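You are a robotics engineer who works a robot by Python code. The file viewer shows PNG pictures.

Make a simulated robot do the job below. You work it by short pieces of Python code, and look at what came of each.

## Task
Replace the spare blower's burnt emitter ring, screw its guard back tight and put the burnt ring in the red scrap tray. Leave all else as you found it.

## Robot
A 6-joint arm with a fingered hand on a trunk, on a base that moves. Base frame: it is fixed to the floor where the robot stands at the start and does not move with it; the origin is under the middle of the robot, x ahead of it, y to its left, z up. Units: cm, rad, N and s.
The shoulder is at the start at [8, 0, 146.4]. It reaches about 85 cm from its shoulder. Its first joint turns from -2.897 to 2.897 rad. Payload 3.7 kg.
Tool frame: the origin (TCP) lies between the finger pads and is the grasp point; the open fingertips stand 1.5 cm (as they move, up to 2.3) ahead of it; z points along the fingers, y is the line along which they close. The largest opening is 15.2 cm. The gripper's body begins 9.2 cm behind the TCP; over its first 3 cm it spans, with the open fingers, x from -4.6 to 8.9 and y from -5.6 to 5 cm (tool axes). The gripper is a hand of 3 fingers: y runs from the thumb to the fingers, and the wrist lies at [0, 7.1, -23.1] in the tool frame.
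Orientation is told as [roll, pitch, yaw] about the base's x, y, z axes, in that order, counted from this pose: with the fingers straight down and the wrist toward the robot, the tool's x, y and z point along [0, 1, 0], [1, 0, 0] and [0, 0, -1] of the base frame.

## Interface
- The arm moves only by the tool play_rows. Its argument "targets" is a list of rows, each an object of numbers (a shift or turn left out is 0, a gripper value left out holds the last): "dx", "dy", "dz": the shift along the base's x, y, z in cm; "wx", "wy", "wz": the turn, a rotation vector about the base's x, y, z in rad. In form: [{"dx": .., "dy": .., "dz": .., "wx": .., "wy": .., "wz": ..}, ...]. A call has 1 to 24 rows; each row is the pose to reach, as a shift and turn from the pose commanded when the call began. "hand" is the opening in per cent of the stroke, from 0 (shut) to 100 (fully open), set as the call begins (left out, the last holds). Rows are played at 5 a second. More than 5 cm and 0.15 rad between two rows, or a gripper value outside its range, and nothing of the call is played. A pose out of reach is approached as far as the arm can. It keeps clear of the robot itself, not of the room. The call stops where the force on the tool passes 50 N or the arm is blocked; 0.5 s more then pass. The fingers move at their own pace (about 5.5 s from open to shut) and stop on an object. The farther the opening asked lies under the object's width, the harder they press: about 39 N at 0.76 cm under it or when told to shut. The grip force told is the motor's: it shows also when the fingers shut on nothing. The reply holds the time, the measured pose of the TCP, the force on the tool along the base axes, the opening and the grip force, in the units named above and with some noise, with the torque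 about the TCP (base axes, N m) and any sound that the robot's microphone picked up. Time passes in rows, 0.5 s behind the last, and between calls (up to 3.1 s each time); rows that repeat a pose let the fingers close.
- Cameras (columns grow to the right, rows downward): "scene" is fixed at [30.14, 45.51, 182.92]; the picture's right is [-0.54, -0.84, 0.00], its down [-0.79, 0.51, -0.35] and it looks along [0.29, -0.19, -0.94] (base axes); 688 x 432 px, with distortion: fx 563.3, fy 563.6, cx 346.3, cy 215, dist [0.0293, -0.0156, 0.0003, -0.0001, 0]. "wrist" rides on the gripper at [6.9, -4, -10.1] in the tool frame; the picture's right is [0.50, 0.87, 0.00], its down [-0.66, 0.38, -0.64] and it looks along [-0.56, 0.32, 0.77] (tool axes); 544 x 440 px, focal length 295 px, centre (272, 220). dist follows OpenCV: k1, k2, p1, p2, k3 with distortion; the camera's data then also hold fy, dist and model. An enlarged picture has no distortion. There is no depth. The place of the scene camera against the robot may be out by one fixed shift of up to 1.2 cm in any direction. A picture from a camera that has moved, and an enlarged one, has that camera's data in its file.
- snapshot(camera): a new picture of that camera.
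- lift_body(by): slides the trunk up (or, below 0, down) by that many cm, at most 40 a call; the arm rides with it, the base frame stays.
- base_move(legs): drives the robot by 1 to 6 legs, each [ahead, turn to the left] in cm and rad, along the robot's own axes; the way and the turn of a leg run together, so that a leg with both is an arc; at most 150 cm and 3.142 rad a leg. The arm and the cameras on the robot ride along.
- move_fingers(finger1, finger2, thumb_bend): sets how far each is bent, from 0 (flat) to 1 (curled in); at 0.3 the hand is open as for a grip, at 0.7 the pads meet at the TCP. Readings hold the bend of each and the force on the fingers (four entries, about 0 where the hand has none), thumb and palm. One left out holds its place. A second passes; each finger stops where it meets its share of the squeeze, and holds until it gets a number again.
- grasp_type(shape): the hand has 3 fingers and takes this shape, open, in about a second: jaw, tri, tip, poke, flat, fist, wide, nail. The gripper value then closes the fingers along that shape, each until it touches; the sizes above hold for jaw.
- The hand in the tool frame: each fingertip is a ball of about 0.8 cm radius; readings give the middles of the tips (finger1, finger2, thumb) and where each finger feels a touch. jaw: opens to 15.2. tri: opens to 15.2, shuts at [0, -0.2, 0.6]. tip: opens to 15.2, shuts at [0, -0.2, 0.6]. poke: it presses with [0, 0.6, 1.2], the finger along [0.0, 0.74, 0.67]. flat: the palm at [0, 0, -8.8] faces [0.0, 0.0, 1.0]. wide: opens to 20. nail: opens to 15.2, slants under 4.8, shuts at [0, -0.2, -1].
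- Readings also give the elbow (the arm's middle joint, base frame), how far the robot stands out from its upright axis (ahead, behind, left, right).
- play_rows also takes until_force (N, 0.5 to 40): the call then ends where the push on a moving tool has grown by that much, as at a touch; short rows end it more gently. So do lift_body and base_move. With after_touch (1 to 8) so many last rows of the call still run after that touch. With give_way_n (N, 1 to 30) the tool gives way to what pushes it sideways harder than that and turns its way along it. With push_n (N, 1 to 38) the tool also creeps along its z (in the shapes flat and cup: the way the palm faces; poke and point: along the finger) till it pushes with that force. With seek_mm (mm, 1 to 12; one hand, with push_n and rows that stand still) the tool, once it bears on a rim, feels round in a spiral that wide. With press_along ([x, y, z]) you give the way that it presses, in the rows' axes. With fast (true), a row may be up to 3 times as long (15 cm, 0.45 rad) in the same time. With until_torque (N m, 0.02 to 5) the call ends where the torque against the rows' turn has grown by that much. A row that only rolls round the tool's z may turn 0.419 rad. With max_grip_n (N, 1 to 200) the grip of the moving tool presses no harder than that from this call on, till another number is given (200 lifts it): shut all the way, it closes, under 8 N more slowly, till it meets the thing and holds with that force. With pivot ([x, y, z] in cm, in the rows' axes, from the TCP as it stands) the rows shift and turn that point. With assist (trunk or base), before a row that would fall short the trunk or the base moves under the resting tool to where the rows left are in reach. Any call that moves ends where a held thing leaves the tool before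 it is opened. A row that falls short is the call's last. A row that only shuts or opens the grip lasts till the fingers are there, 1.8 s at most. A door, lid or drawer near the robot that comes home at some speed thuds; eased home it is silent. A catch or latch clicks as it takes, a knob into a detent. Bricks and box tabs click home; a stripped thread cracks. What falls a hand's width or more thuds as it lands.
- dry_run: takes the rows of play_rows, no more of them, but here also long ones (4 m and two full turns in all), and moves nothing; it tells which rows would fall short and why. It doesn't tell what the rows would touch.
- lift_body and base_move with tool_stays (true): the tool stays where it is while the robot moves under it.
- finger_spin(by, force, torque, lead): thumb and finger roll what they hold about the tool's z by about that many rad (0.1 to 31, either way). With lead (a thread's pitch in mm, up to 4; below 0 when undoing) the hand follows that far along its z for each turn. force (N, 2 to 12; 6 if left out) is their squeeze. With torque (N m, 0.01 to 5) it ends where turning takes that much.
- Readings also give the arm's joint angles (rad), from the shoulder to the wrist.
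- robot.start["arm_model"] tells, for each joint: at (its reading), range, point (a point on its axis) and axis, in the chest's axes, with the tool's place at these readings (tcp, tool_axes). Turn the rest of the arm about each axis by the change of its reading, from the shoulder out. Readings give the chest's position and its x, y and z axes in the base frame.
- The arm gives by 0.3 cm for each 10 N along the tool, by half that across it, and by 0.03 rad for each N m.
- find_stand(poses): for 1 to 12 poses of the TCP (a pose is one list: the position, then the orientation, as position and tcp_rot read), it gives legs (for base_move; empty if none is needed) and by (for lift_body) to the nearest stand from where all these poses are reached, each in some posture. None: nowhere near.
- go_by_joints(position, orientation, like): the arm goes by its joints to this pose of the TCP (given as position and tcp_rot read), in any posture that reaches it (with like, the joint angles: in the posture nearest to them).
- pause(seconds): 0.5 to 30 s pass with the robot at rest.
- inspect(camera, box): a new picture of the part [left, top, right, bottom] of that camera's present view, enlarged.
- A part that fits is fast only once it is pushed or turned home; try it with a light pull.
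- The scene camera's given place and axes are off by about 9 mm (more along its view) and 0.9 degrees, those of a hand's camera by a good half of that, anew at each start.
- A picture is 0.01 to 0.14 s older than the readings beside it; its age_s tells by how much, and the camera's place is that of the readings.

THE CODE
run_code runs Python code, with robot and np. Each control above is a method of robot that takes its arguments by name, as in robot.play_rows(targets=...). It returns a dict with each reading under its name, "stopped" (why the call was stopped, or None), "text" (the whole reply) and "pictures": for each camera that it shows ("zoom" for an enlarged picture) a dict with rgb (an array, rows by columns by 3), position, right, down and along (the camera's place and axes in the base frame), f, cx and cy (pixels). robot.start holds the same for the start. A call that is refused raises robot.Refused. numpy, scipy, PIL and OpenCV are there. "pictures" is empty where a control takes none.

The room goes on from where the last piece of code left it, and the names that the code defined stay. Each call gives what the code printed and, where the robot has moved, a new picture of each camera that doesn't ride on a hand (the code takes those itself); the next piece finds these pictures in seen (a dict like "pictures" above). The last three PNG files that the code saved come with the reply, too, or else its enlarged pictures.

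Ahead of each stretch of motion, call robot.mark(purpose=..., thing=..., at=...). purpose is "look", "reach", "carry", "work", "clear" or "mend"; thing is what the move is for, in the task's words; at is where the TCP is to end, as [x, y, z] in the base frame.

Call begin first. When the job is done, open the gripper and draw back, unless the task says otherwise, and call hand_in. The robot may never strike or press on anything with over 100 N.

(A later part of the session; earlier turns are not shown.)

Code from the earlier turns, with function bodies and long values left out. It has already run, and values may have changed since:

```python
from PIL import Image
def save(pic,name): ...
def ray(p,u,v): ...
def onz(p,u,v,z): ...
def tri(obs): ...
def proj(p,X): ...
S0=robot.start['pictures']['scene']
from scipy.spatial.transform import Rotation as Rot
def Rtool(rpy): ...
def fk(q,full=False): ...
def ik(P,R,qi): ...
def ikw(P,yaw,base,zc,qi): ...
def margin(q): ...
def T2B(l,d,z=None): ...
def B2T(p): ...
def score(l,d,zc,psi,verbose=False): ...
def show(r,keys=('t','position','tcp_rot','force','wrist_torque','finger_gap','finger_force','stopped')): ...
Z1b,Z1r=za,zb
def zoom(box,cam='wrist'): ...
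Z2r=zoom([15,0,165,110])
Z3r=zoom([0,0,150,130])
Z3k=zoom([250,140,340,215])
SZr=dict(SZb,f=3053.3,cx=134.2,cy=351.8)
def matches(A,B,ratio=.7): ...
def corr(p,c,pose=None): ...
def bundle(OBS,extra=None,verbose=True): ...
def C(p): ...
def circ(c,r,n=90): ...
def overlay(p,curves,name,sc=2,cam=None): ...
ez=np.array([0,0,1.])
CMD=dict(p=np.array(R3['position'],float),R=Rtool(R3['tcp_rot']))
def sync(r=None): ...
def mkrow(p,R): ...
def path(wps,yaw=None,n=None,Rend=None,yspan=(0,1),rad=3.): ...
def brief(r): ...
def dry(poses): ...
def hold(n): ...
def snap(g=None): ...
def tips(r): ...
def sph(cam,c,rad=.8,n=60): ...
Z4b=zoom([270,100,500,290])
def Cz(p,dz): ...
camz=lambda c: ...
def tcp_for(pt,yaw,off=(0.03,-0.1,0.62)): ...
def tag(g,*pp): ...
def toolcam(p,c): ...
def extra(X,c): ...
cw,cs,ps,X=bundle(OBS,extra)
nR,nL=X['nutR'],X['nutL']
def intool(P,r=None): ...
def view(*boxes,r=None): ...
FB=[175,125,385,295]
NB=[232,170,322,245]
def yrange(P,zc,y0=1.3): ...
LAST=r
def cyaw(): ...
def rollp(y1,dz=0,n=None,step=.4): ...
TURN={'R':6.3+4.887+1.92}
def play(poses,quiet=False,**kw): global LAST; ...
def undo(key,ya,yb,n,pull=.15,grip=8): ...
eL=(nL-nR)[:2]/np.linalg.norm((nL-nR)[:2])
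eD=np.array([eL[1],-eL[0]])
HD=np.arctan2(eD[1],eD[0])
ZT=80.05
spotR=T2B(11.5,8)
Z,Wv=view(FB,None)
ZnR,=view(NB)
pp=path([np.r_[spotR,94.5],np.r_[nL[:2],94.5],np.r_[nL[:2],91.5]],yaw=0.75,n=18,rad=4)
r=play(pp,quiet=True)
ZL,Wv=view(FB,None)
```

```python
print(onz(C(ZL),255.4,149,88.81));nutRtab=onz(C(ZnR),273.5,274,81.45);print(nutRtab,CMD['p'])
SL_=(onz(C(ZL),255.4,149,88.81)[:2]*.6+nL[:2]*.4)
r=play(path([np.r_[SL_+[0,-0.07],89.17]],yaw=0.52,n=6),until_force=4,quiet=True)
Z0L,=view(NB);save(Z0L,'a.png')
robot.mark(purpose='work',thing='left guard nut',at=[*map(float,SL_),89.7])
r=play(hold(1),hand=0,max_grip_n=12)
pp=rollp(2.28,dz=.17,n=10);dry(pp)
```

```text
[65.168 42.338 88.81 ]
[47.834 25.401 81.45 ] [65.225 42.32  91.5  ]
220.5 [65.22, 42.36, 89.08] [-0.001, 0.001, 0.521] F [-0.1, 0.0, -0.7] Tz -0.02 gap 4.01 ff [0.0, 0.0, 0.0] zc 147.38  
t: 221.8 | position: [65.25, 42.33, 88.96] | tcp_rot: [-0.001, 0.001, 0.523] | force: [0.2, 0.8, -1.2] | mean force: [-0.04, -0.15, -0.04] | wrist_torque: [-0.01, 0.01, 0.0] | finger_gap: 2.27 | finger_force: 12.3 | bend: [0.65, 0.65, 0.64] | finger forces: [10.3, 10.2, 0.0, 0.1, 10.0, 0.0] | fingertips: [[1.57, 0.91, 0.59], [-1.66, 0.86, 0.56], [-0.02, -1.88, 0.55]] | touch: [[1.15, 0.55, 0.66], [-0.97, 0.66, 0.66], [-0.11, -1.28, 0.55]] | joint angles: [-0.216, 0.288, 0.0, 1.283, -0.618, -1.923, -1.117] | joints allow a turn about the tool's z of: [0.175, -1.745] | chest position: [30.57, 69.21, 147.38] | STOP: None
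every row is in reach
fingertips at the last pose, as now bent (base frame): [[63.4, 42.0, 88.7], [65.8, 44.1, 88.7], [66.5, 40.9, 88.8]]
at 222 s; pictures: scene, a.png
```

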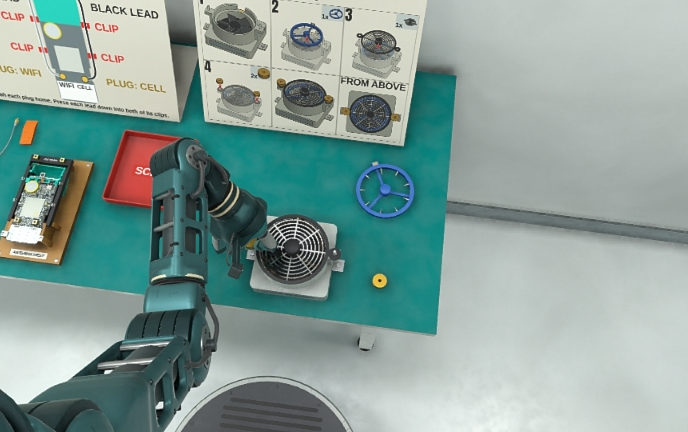

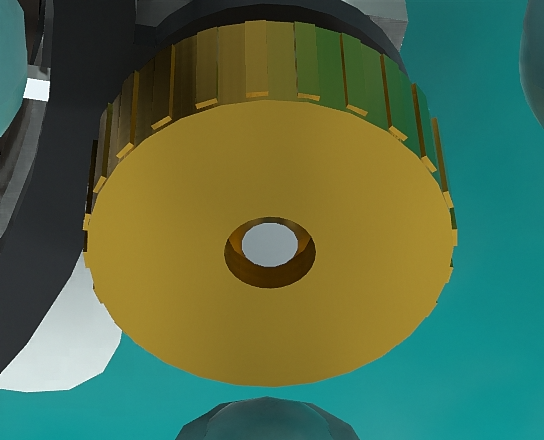

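```python
Za,=view(NB)
r=play(rollp(0.64,n=2),quiet=True);print(r['wrist_torque'])
Zb,=view(NB)
pp=rollp(2.28,dz=.17,n=9);r=play(pp+pp[-1:]*2,quiet=True);TURN['L']=1.76
Zc,=view(NB)
Image.fromarray(np.hstack([z['rgb'] for z in (Za,Zb,Zc)]).astype(np.uint8)).save('a.png')
```

```text
223.0 [65.26, 42.33, 88.98] [0.0, 0.0, 0.642] F [0.3, -0.1, 0.0] Tz 0.0 gap 2.29 ff [10.3, 10.2, 10.2] zc 147.38  
[-0.01, 0.0, 0.0]
225.4 [65.27, 42.34, 89.04] [-0.004, -0.003, 2.284] F [-2.77, 1.68, -4.59] Tz 0.02 gap 2.26 ff [11.1, 10.4, 8.4] zc 147.38
at 225 s; pictures: scene, a.png
```

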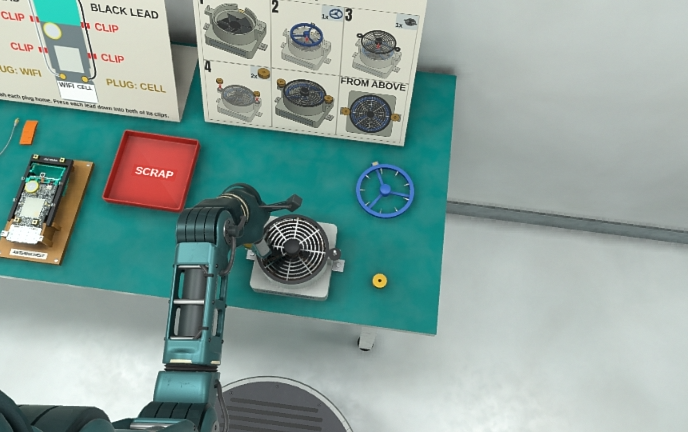

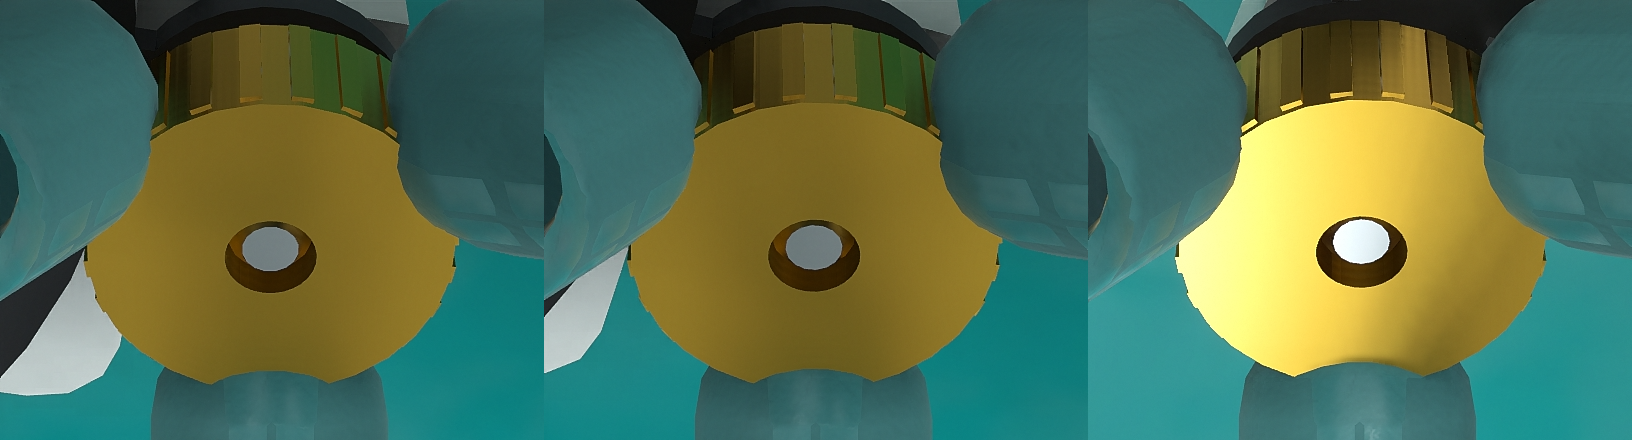

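```python
print(undo('L',0.52,2.28,15),TURN['L']/2/np.pi)
Z,Zb=view(FB,NB);save(Z,'a.png');save(Zb,'b.png')
```

```text
229.3 [65.28, 42.32, 88.99] [-0.005, -0.003, 0.521] F [-1.0, 1.1, -0.2] Tz 0.0 gap 3.61 ff [0.0, 0.0, 0.0] zc 147.38  
232.2 [65.29, 42.26, 89.2] [0.0, 0.004, 2.279] F [-0.35, 0.48, -2.66] Tz -0.04 gap 1.97 ff [6.9, 7.2, 8.0] zc 147.38  
235.1 [65.16, 42.33, 89.17] [-0.005, 0.004, 0.52] F [0.2, -0.9, -0.8] Tz 0.02 gap 3.5 ff [0.0, 0.1, 0.0] zc 147.38  
238.2 [65.16, 42.29, 89.2] [-0.002, -0.004, 2.281] F [-1.74, 0.38, -3.19] Tz -0.02 gap 2.08 ff [7.1, 6.7, 6.4] zc 147.33  
241.5 [65.08, 42.37, 89.24] [-0.009, -0.002, 0.52] F [0.0, 0.4, -0.8] Tz 0.01 gap 3.5 ff [0.0, 0.0, 0.0] zc 147.38  
244.4 [65.29, 42.26, 89.3] [0.001, 0.0, 2.282] F [-0.09, -0.19, -1.6] Tz -0.04 gap 1.98 ff [7.1, 7.8, 8.1] zc 147.38  
247.6 [65.27, 42.31, 89.28] [-0.003, 0.001, 0.523] F [0.1, 0.0, 0.5] Tz 0.02 gap 3.76 ff [0.0, 0.0, 0.0] zc 147.38  
251.6 [65.16, 42.28, 89.3] [0.0, -0.003, 2.281] F [-0.59, 0.01, -0.97] Tz -0.01 gap 2.15 ff [5.9, 6.9, 7.3] zc 147.28  
255.1 [65.3, 42.37, 89.16] [-0.004, 0.001, 0.524] F [0.0, 0.0, 0.1] Tz -0.02 gap 3.64 ff [0.0, 0.0, 0.0] zc 147.28  
258.4 [65.14, 42.45, 89.34] [-0.003, -0.001, 2.279] F [-0.59, 0.32, -1.91] Tz -0.05 gap 2.08 ff [7.1, 6.4, 8.1] zc 147.28  
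261.2 [65.19, 42.47, 89.36] [-0.001, 0.001, 0.519] F [-0.6, 0.1, -0.3] Tz -0.01 gap 3.51 ff [0.0, 0.0, 0.1] zc 147.29  
264.1 [65.17, 42.33, 89.42] [0.0, 0.006, 2.284] F [-2.72, 0.96, -3.0] Tz -0.04 gap 1.98 ff [8.1, 7.0, 7.1] zc 147.32  
267.4 [65.2, 42.29, 89.38] [-0.007, 0.003, 0.523] F [0.5, 0.2, 0.0] Tz -0.04 gap 3.73 ff [0.0, 0.0, 0.1] zc 147.33  
270.4 [65.18, 42.41, 89.31] [0.001, -0.005, 2.285] F [-1.29, 1.15, -3.59] Tz -0.02 gap 2.29 ff [7.0, 6.2, 5.5] zc 147.32  
273.7 [65.14, 42.39, 89.43] [-0.001, 0.004, 0.519] F [-0.9, -0.5, 0.6] Tz 0.03 gap 3.66 ff [0.0, 0.0, 0.1] zc 147.33  
276.6 [65.16, 42.43, 89.46] [-0.001, 0.004, 2.282] F [-2.67, 1.0, -1.39] Tz 0.01 gap 2.11 ff [7.5, 6.8, 5.5] zc 147.32  
279.4 [65.18, 42.31, 89.45] [-0.01, -0.001, 0.519] F [0.7, 0.9, -0.9] Tz -0.02 gap 3.62 ff [0.0, 0.0, 0.1] zc 147.35  
282.3 [65.29, 42.42, 89.37] [0.003, -0.002, 2.283] F [-2.46, 1.26, -1.47] Tz -0.03 gap 2.29 ff [7.5, 6.3, 5.7] zc 147.35  
285.2 [65.26, 42.39, 89.37] [-0.004, -0.001, 0.518] F [0.1, -0.1, 0.6] Tz 0.03 gap 3.73 ff [0.0, 0.1, 0.0] zc 147.35  
288.5 [65.16, 42.36, 89.49] [0.0, -0.002, 2.288] F [-2.21, 1.66, -0.63] Tz 0.01 gap 2.33 ff [7.2, 7.0, 5.5] zc 147.35  
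free? 3.0812396982590937
at 289 s; pictures: scene, a.png, b.png
```

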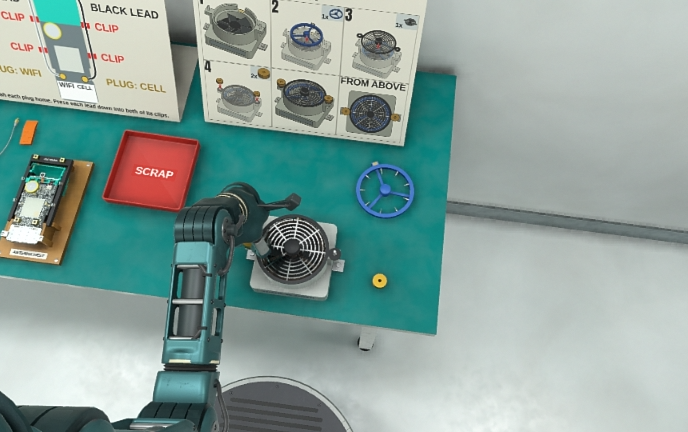

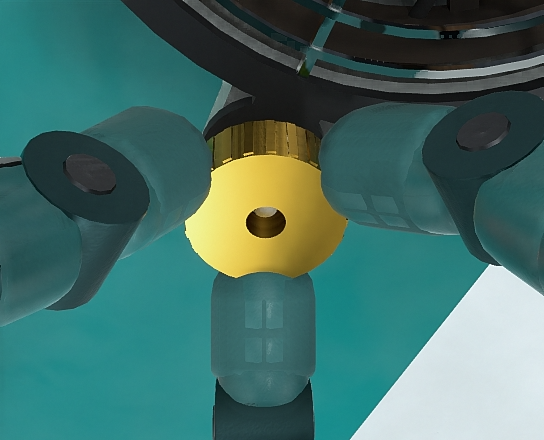

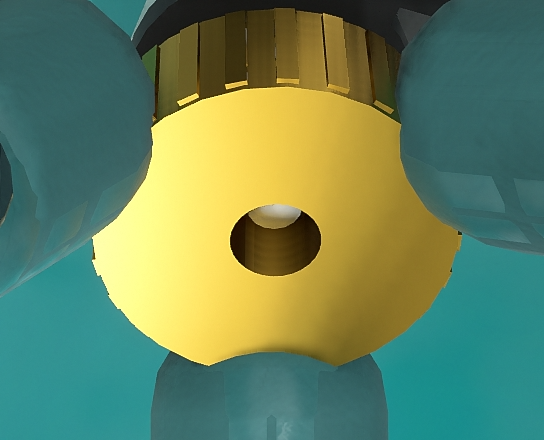

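```python
def undo(key,ya,yb,n,pull=.2,grip=8,first=None,minturn=0):
    for i in range(n):
        r=play(hold(1)+rollp(ya,dz=-pull if (i or first is None) else first),hand=24,quiet=True)
        if r['stopped'] or abs(r['tcp_rot'][2]-ya)>.05: return 'short'
        pp=rollp(yb,dz=pull+0.1*(yb-ya)/2/np.pi)
        r=play(hold(1)+pp+pp[-1:]*2,hand=0,max_grip_n=grip,quiet=True);TURN[key]+=yb-ya
        if r['stopped']: return 'stopped'
        if TURN[key]>minturn*2*np.pi and r.get('mean force',r['force'])[2]>-1.0: return 'free?'
    return 'more'
print(undo('L',0.52,2.28,4,first=-.3,minturn=3.8),TURN['L']/2/np.pi)
Z,Zb=view(FB,NB);save(Z,'a.png');save(Zb,'b.png')
```

```text
291.4 [65.26, 42.24, 89.21] [-0.009, 0.004, 0.516] F [-0.4, -0.7, 0.3] Tz -0.02 gap 3.52 ff [0.0, 0.0, 0.1] zc 147.35  
294.3 [65.26, 42.44, 89.37] [0.002, 0.004, 2.279] F [0.14, -0.63, -4.54] Tz -0.05 gap 1.96 ff [6.4, 7.8, 7.8] zc 147.35  
297.8 [65.23, 42.31, 89.33] [-0.007, 0.0, 0.519] F [-0.6, 0.5, -0.4] Tz 0.0 gap 3.56 ff [0.1, 0.0, 0.0] zc 147.35  
300.7 [65.21, 42.46, 89.41] [0.003, -0.006, 2.28] F [-3.02, 1.75, -4.14] Tz -0.03 gap 2.29 ff [7.4, 6.0, 4.9] zc 147.35  
303.9 [65.27, 42.3, 89.29] [-0.009, 0.001, 0.522] F [-0.8, 0.1, -0.2] Tz -0.03 gap 3.7 ff [0.0, 0.1, 0.0] zc 147.35  
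306.8 [65.28, 42.37, 89.5] [0.001, -0.004, 2.286] F [-2.33, 1.33, -4.12] Tz -0.06 gap 2.23 ff [7.6, 6.3, 5.6] zc 147.35  
310.6 [65.12, 42.34, 89.36] [-0.01, 0.001, 0.517] F [-0.5, -0.1, 0.3] Tz -0.02 gap 3.56 ff [0.1, 0.1, 0.1] zc 147.35  
313.7 [65.19, 42.39, 89.56] [0.002, -0.003, 2.279] F [-1.39, 0.3, -0.35] Tz 0.01 gap 2.22 ff [5.9, 4.6, 5.4] zc 147.35  
free? 4.201690497626036
at 314 s; pictures: scene, a.png, b.png
```

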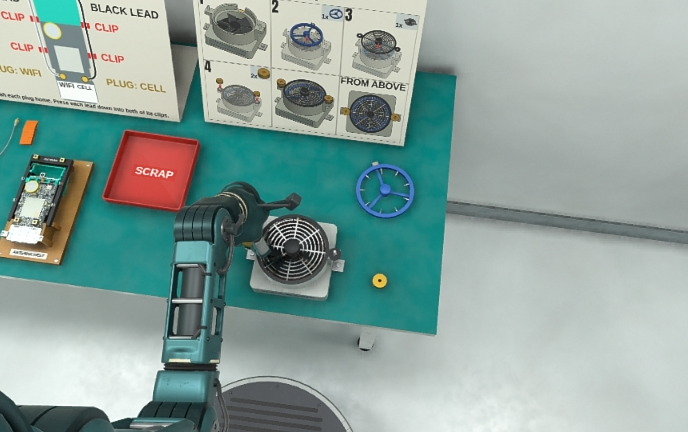

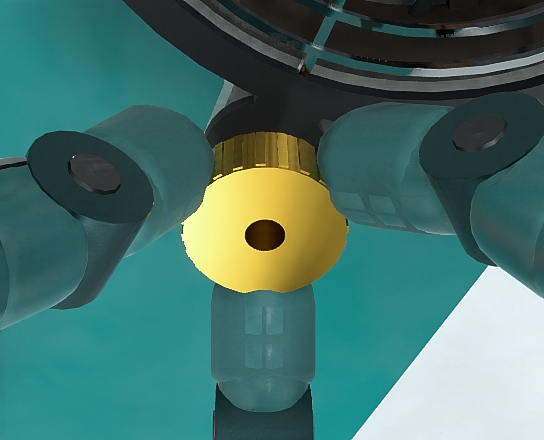

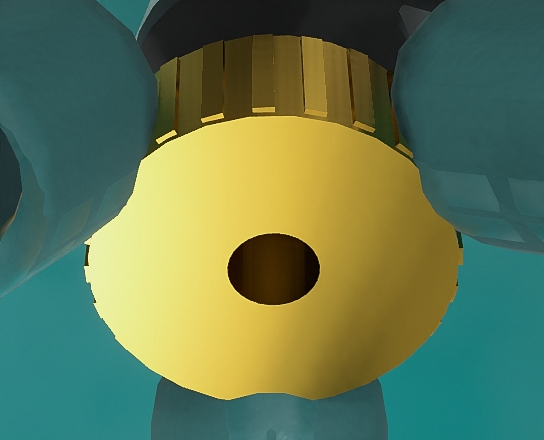

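```python
spotL=T2B(45.5,7.5);CMDL=CMD['p'].copy();print(CMDL)
robot.mark(purpose='carry',thing='left guard nut',at=[*map(float,spotL),81.65])
r=play(path([CMD['p']+ez*1.0],n=3),until_force=3.5,quiet=True)
if not r['stopped'] and r['force'][2]>-2:
    pp=path([CMD['p']+ez*1.6,np.r_[spotL,91.6],np.r_[spotL,82.5]],yaw=1.7,n=13)
    r=play(pp,quiet=True)
    r=play(path([np.r_[spotL,81.3]],n=8),until_force=2.5,quiet=True)
    Wv,=view(None);save(Wv,'w.png')
```

```text
[65.191 42.261 89.632]
314.7 [65.27, 42.33, 90.68] [0.002, -0.003, 2.279] F [0.0, 0.7, 0.0] Tz 0.01 gap 2.23 ff [5.3, 4.7, 5.6] zc 147.35  
317.7 [69.64, 51.44, 82.46] [-0.008, -0.002, 1.7] F [-0.3, 0.0, -0.2] Tz 0.01 gap 2.23 ff [5.6, 4.4, 5.3] zc 147.35  
319.7 [69.65, 51.56, 81.62] [-0.008, -0.002, 1.702] F [0.0, 0.0, 2.0] Tz 0.01 gap 2.26 ff [5.9, 4.9, 6.3] zc 147.35 stopped in row 7: the force on the tool changed by as much as was asked; the commanded pose now lies on the row's line, as far along as the tool got {'stopped in row 7': "the force on the tool changed by as much as was asked; the commanded pose now lies on the row's line, as far along as the tool got"}
at 320 s; pictures: scene, w.png
```

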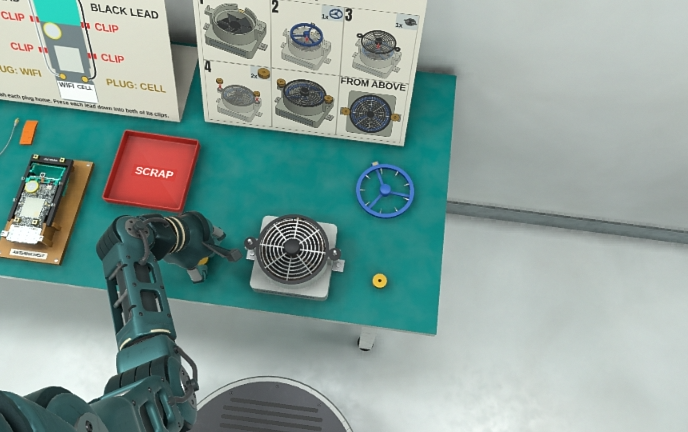

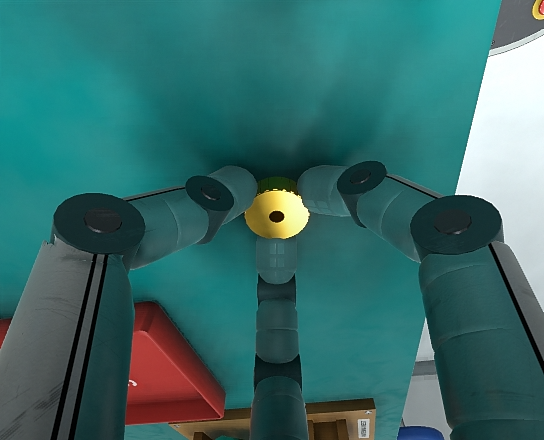

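```python
nL=np.array([65.18,42.33,88.81]);mid=(nR+nL)/2;print(mid)
kn=lambda z,r:circ(np.r_[mid[:2],z],r)
cur=[kn(87.4,1.3),kn(88.9,1.3),kn(89.2,1.0),circ(np.r_[mid[:2],87.4],6.55,300)]
overlay(Z3k,cur,'a.png');overlay(Z4b,cur,'b.png');overlay(Z1b,cur,'c.png')
```

```text
[60.159 36.495 88.812]
at 320 s; pictures: a.png, b.png, c.png
```

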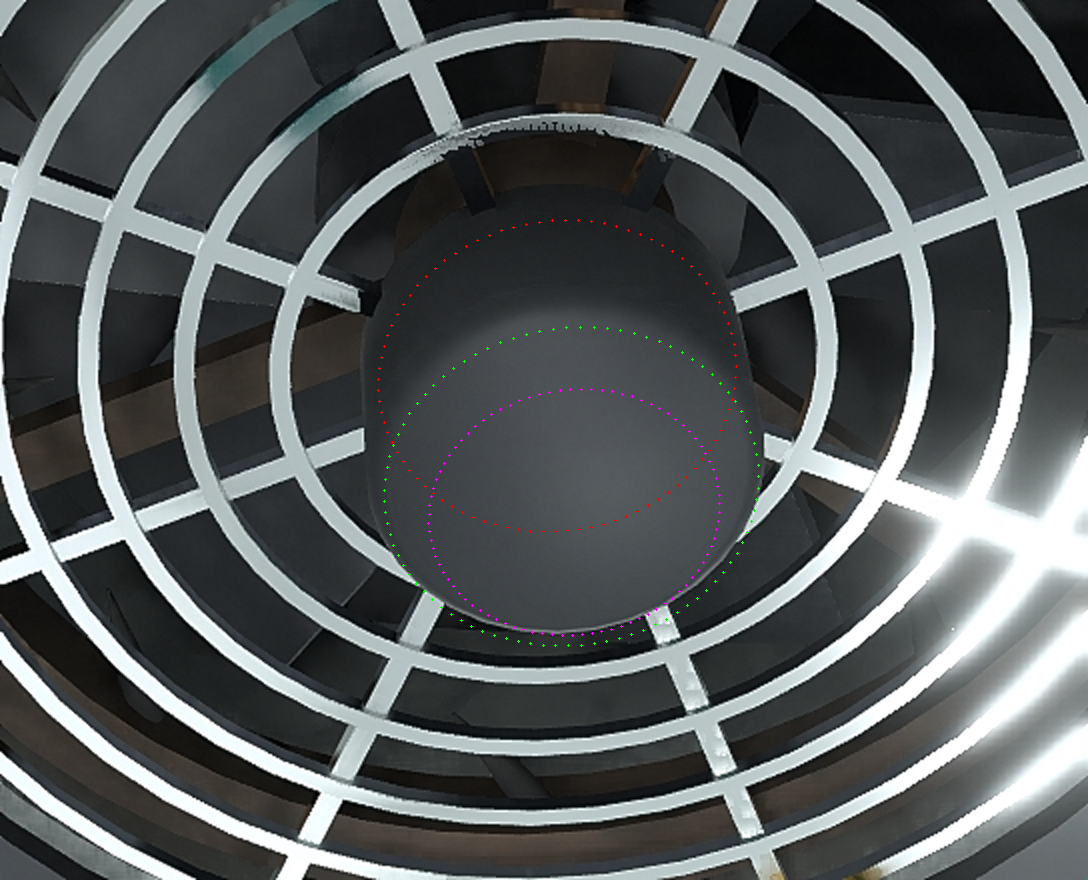

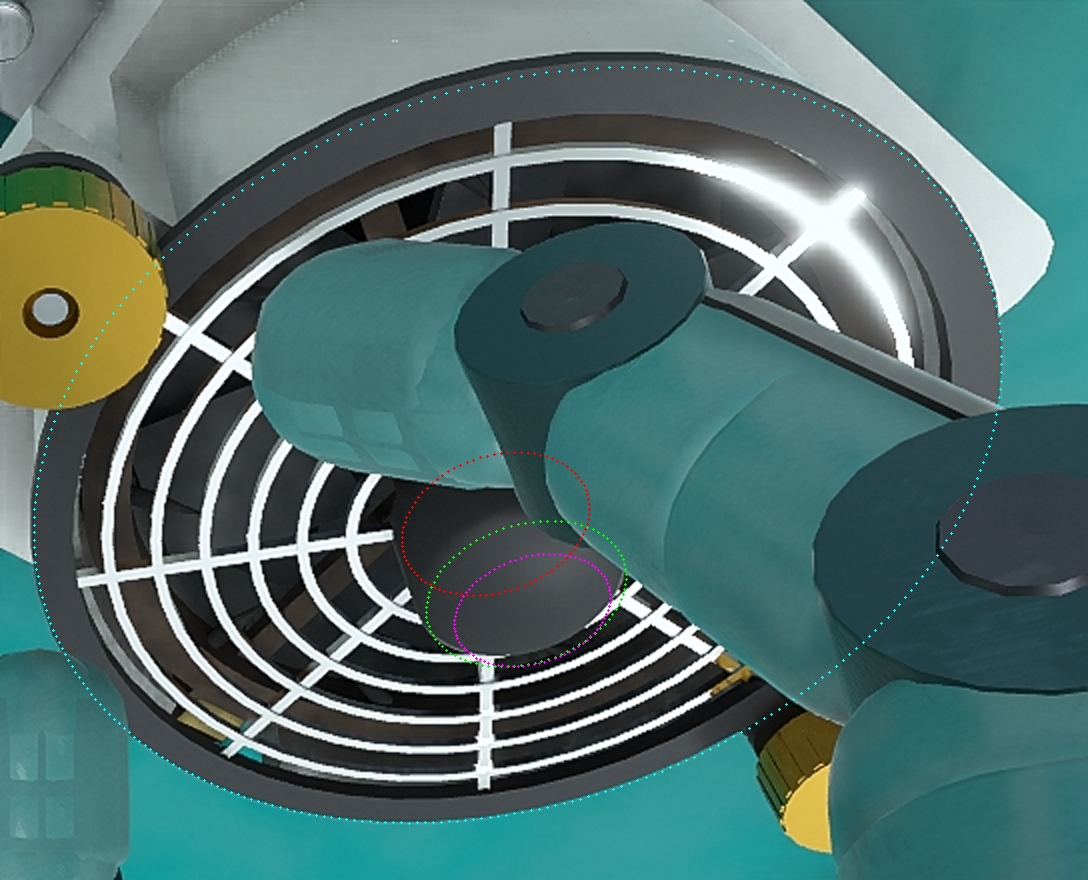

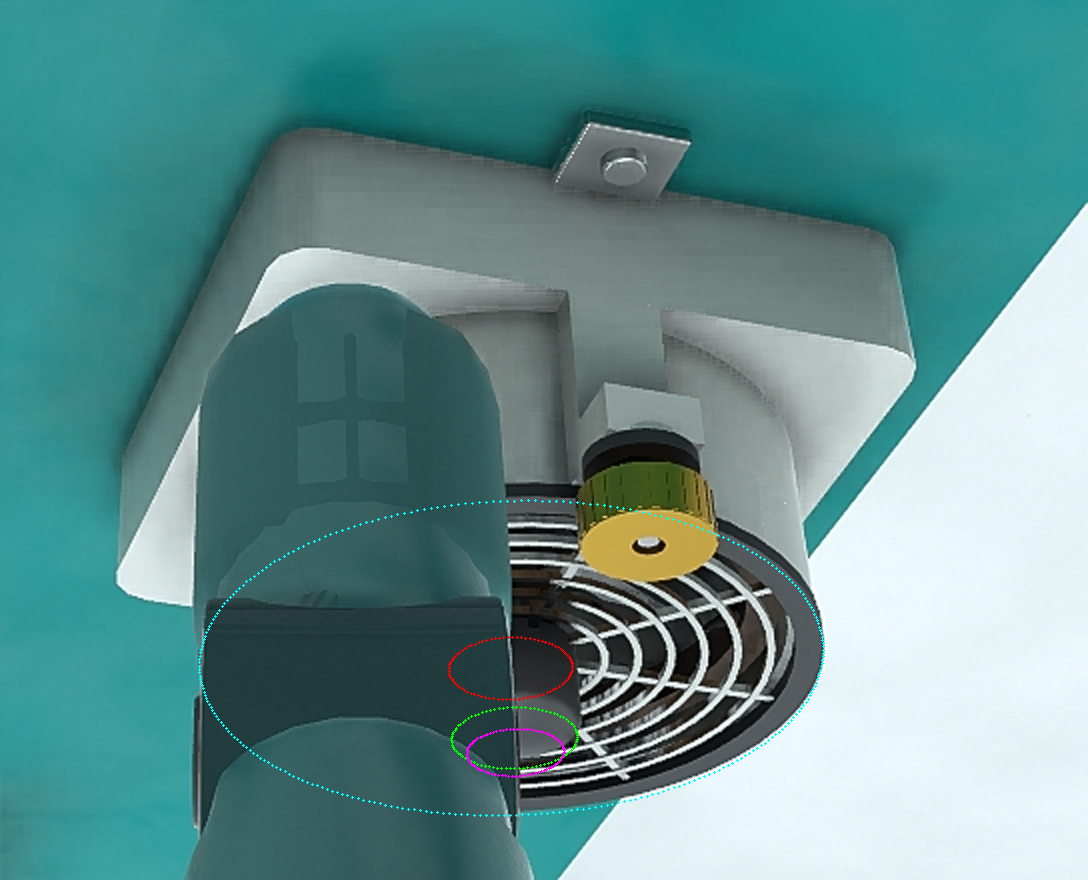

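```python
robot.mark(purpose='clear',thing='left guard nut',at=[*map(float,spotL),93])
r=play(hold(1),hand=28,quiet=True)
ZnL,=view(NB);save(ZnL,'a.png')
G=np.array([60.15,36.42])
robot.mark(purpose='reach',thing='guard',at=[*map(float,G),89.05])
r=play(path([np.r_[spotL,94],np.r_[G,94],np.r_[G,91]],yaw=1.45,n=16,rad=4),quiet=True)
WG0,ZG0=view(None,FB);overlay(ZG0,[kn(87.3,1.4),kn(88.5,1.4)],'b.png');save(WG0,'w.png')
```

```text
321.0 [69.65, 51.56, 81.6] [-0.006, -0.002, 1.702] F [0.03, -0.15, 0.41] Tz 0.01 gap 4.2 ff [0.0, 0.0, 0.0] zc 147.35  
324.5 [60.17, 36.41, 90.93] [0.008, 0.001, 1.45] F [-0.6, 0.0, 0.3] Tz 0.01 gap 4.22 ff [0.1, 0.0, 0.0] zc 147.35
at 325 s; pictures: scene, a.png, b.png, w.png
```

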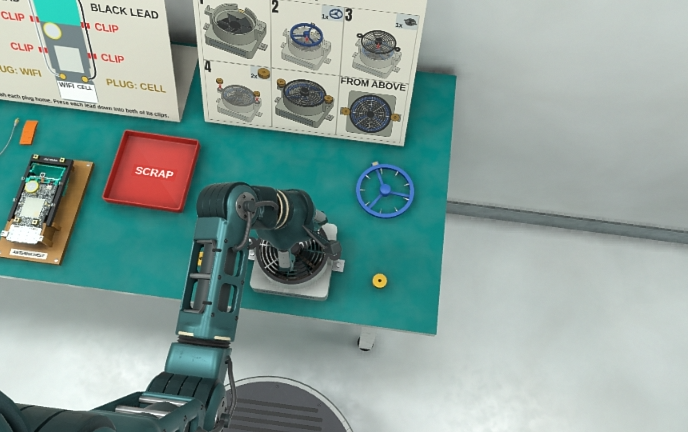

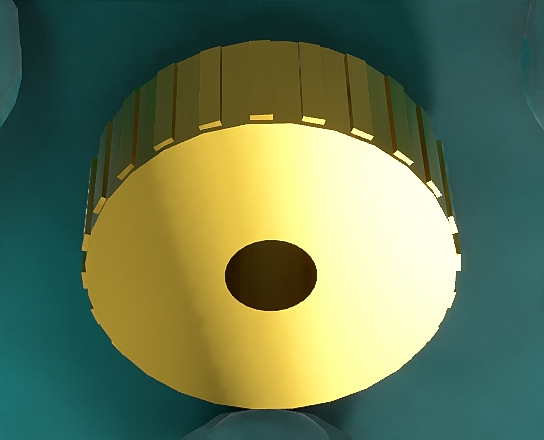

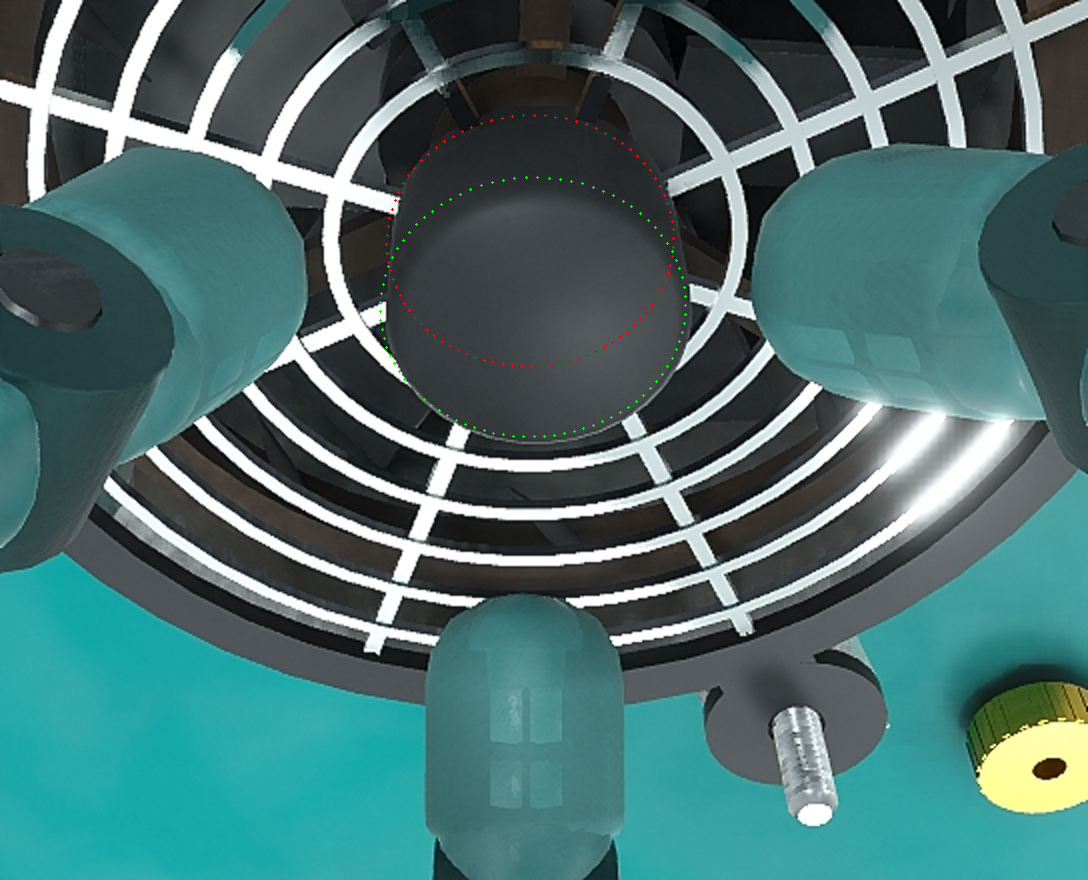

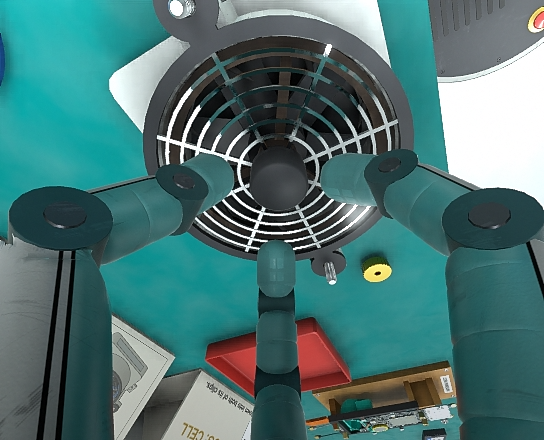

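```python
def sync(r=None,rot=False):
    r=r or LAST;CMD['p']=np.array(r['position'],float)
    if rot or np.linalg.norm(Rot.from_matrix(Rtool(r['tcp_rot'])@CMD['R'].T).as_rotvec())>.02: CMD['R']=Rtool(r['tcp_rot'])
CMD['R']=Rtool([0.005,0.001,1.45])
r=play(path([[60.13,36.45,89.08]],yaw=1.45,n=5),until_force=3,quiet=True)
r=play(hold(2),hand=0,max_grip_n=10);RG1=r;CMDG=(CMD['p'].copy(),CMD['R'].copy())
WG1,ZG1,ZG1a,ZG1b=view(None,FB,[115,0,215,80],[290,255,380,330]);save(WG1,'w.png');save(ZG1a,'a.png');save(ZG1b,'b.png')
```

```text
325.9 [60.19, 36.33, 88.96] [-0.004, -0.002, 1.449] F [0.3, 0.3, -0.3] Tz -0.02 gap 4.22 ff [0.1, 0.0, 0.0] zc 147.35  
t: 327.6 | position: [60.16, 36.35, 88.93] | tcp_rot: [-0.004, -0.002, 1.449] | force: [-0.7, 0.1, 1.2] | mean force: [0.03, 0.26, 0.19] | wrist_torque: [-0.01, 0.0, -0.01] | finger_gap: 2.35 | finger_force: 10.5 | bend: [0.64, 0.64, 0.64] | finger forces: [9.2, 8.5, 0.1, 0.1, 8.1, 0.0] | fingertips: [[1.65, 1.01, 0.58], [-1.82, 1.02, 0.63], [0.05, -1.79, 0.57]] | touch: [[1.2, 0.8, 0.56], [-1.21, 0.82, 0.52], [0.05, -1.18, 0.58]] | joint angles: [0.007, 0.065, 0.0, 1.587, -0.592, -1.274, -2.087] | joints allow a turn about the tool's z of: [1.396, -0.698] | chest position: [30.6, 69.2, 147.35] | STOP: None
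at 328 s; pictures: scene, w.png, a.png, b.png
```

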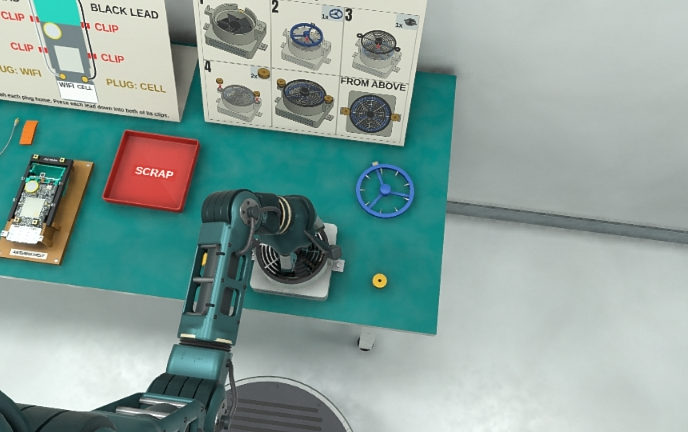

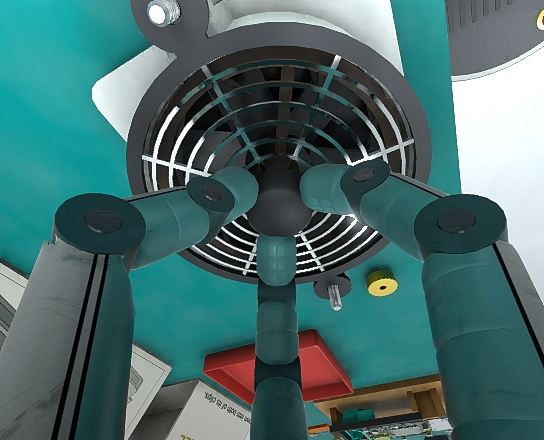

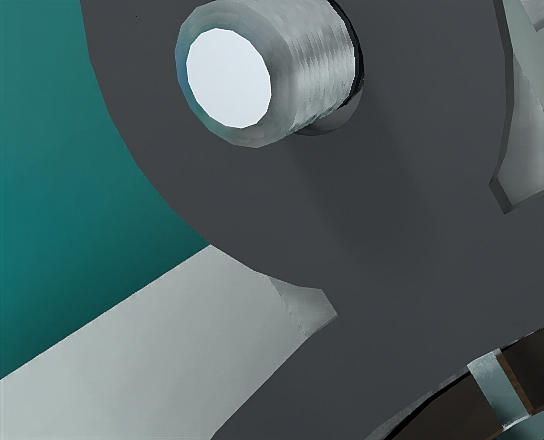

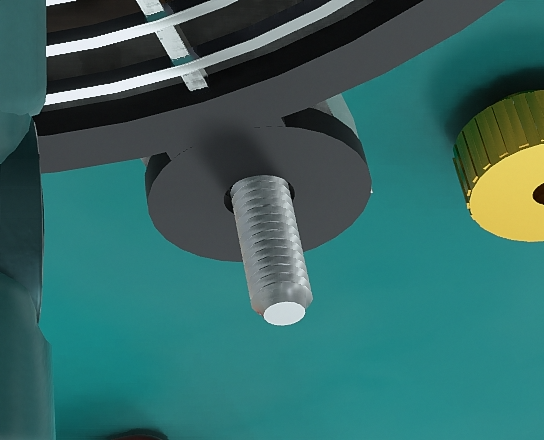

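```python
spotG=T2B(34,26);print(spotG,[B2T(onz(C(S0),u,v,ZT)) for u,v in ((205,122),(403,145),(181,211),(196,143))])
print('studs',onz(C(ZG1a),229,78,88.72),onz(C(ZG1b),284.5,313.5,88.72))
robot.mark(purpose='carry',thing='guard',at=[*map(float,spotG),81.95])
r=play(path([CMD['p']+ez*2.3],n=6),until_force=5,quiet=True)
WG2,=view(None);save(WG2,'a.png')
if not r['stopped']:
    pp=path([CMD['p']+ez*1.4,np.r_[spotG,92.8]],n=13);dry(pp)
    r=play(pp,quiet=True)
    WG3,=view(None);save(WG3,'w.png')
```

```text
[76.052 30.606] [array([52.066, 37.277]), array([10.124, 37.74 ]), array([52.214, 16.91 ]), array([52.789, 32.14 ])]
studs [55.131 30.661 88.72 ] [65.112 42.246 88.72 ]
329.1 [60.06, 36.46, 91.36] [-0.004, -0.002, 1.449] F [-1.0, 0.5, -0.7] Tz -0.01 gap 2.35 ff [9.4, 8.6, 8.2] zc 147.35  
every row is in reach
fingertips at the last pose, as now bent (base frame): [[74.4, 31.7, 92.2], [77.9, 31.3, 92.2], [75.8, 28.7, 92.2]]
332.0 [75.97, 30.56, 92.69] [-0.004, -0.002, 1.449] F [0.1, -1.0, -0.4] Tz 0.03 gap 2.35 ff [9.4, 8.6, 8.0] zc 147.35
at 332 s; pictures: scene, a.png, w.png
```

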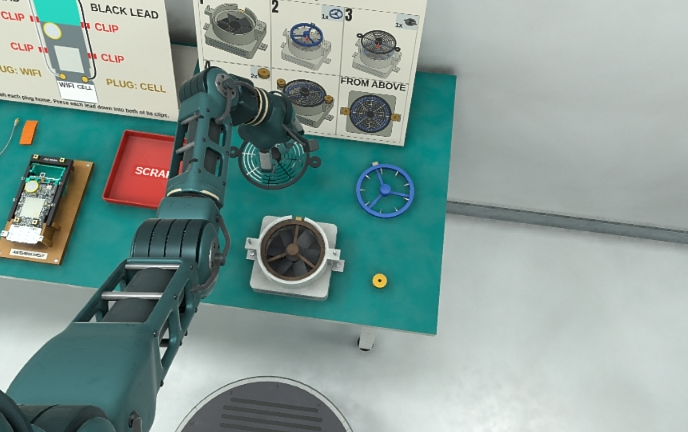

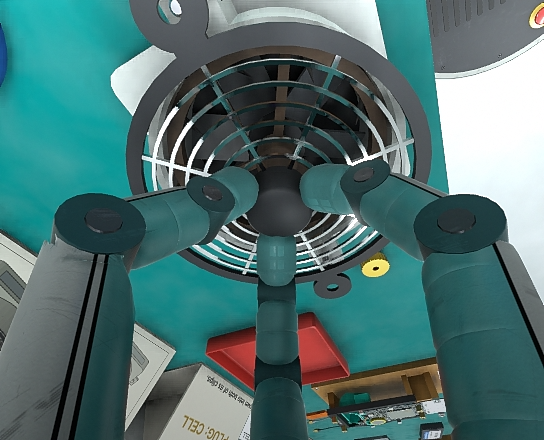

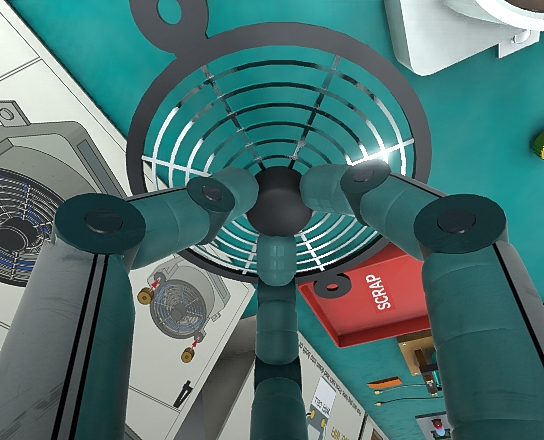

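```python
SZo=zoom([235,200,355,305],'scene');SZo['g']='S';save(SZo,'a.png')
r=robot.lift_body(by=-10.0);LAST=r;brief(r);sync(r);ZC=r['chest position'][2]
r=play(path([np.r_[CMD['p'][:2],81.5]],n=7),until_force=2.5,quiet=True)
WG4,=view(None);save(WG4,'w.png')
```

```text
t: 333.8 | position: [75.94, 30.53, 82.72] | tcp_rot: [-0.004, -0.002, 1.449] | force: [0.0, 0.7, 0.6] | wrist_torque: [0.0, -0.03, -0.01] | finger_gap: 2.35 | finger_force: 9.5 | bend: [0.64, 0.64, 0.64] | finger forces: [9.3, 8.6, 0.0, 0.0, 8.1, 0.0] | fingertips: [[1.65, 1.01, 0.58], [-1.82, 1.02, 0.63], [0.05, -1.79, 0.57]] | touch: [[1.18, 0.77, 0.61], [-1.14, 0.77, 0.59], [0.0, -1.19, 0.6]] | joint angles: [-0.115, 0.611, 0.0, 0.881, -0.656, -1.218, -1.885] | chest position: [30.35, 69.27, 137.44] | STOP: None
335.6 [76.1, 30.47, 81.95] [-0.004, -0.002, 1.449] F [0.0, 0.6, 0.4] Tz 0.0 gap 2.51 ff [9.3, 10.0, 7.6] zc 137.44 stopped in row 6: the force on the tool changed by as much as was asked; the commanded pose now lies on the row's line, as far along as the tool got {'stopped in row 6': "the force on the tool changed by as much as was asked; the commanded pose now lies on the row's line, as far along as the tool got"}
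at 336 s; pictures: scene, a.png, w.png
```

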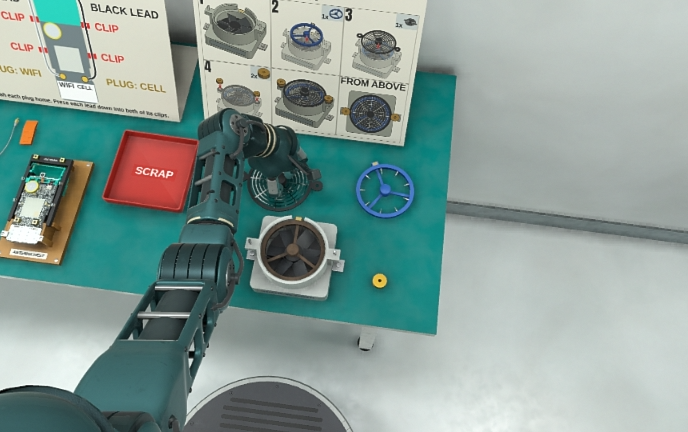

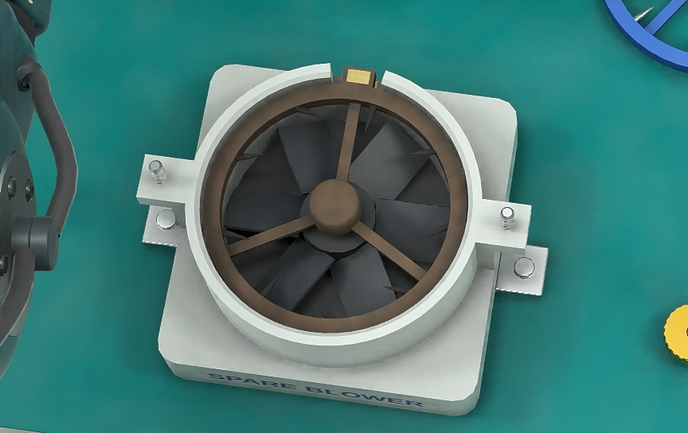

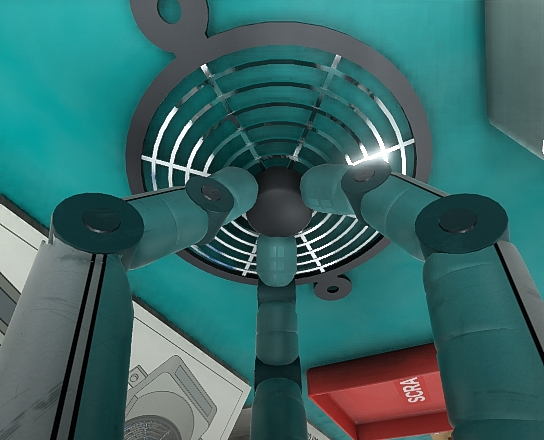

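```python
print(tri([(C(Z1r),95,264.5),(C(SZr),290,73)]))
for z in (80.7,80.85,81):
    pts=np.array([onz(C(Z1r),u,v,z) for u,v in ((99,235),(455,237),(277,112),(277,359))]);print(z,pts.mean(0),np.linalg.norm(pts-pts.mean(0),axis=1))
    pts=np.array([onz(C(SZr),u,v,z) for u,v in ((187,219),(501,219),(344,76),(344,363))]);print(z,pts.mean(0),np.linalg.norm(pts-pts.mean(0),axis=1))
NC=pts.mean(0)[:2]
def ringc(c,zb): return [circ(np.r_[c,zb+.8],5.6,200),circ(np.r_[c,zb],5.6,200),circ(np.r_[c,zb+.8],4.9,200),circ(np.r_[c,zb],1.1,50),circ(np.r_[c,zb+1.3],1.1,50)]
overlay(Z1r,ringc(NC,ZT),'a.png');overlay(Z2r,ringc(NC,ZT),'b.png');overlay(Z3r,ringc(NC,ZT),'c.png')
```

```text
(array([68.66 , 12.392, 80.857]), [0.044382395938532125, 0.04438239593852166])
80.7 [62.725 13.971 80.7  ] [5.821 5.857 5.654 6.037]
80.7 [62.655 14.01  80.7  ] [5.812 5.811 5.829 5.743]
80.85 [62.636 13.84  80.85 ] [5.797 5.834 5.631 6.012]
80.85 [62.607 14.056 80.85 ] [5.803 5.803 5.821 5.735]
81 [62.546 13.709 81.   ] [5.774 5.81  5.608 5.988]
81 [62.559 14.101 81.   ] [5.795 5.795 5.813 5.727]
at 336 s; pictures: a.png, b.png, c.png
```

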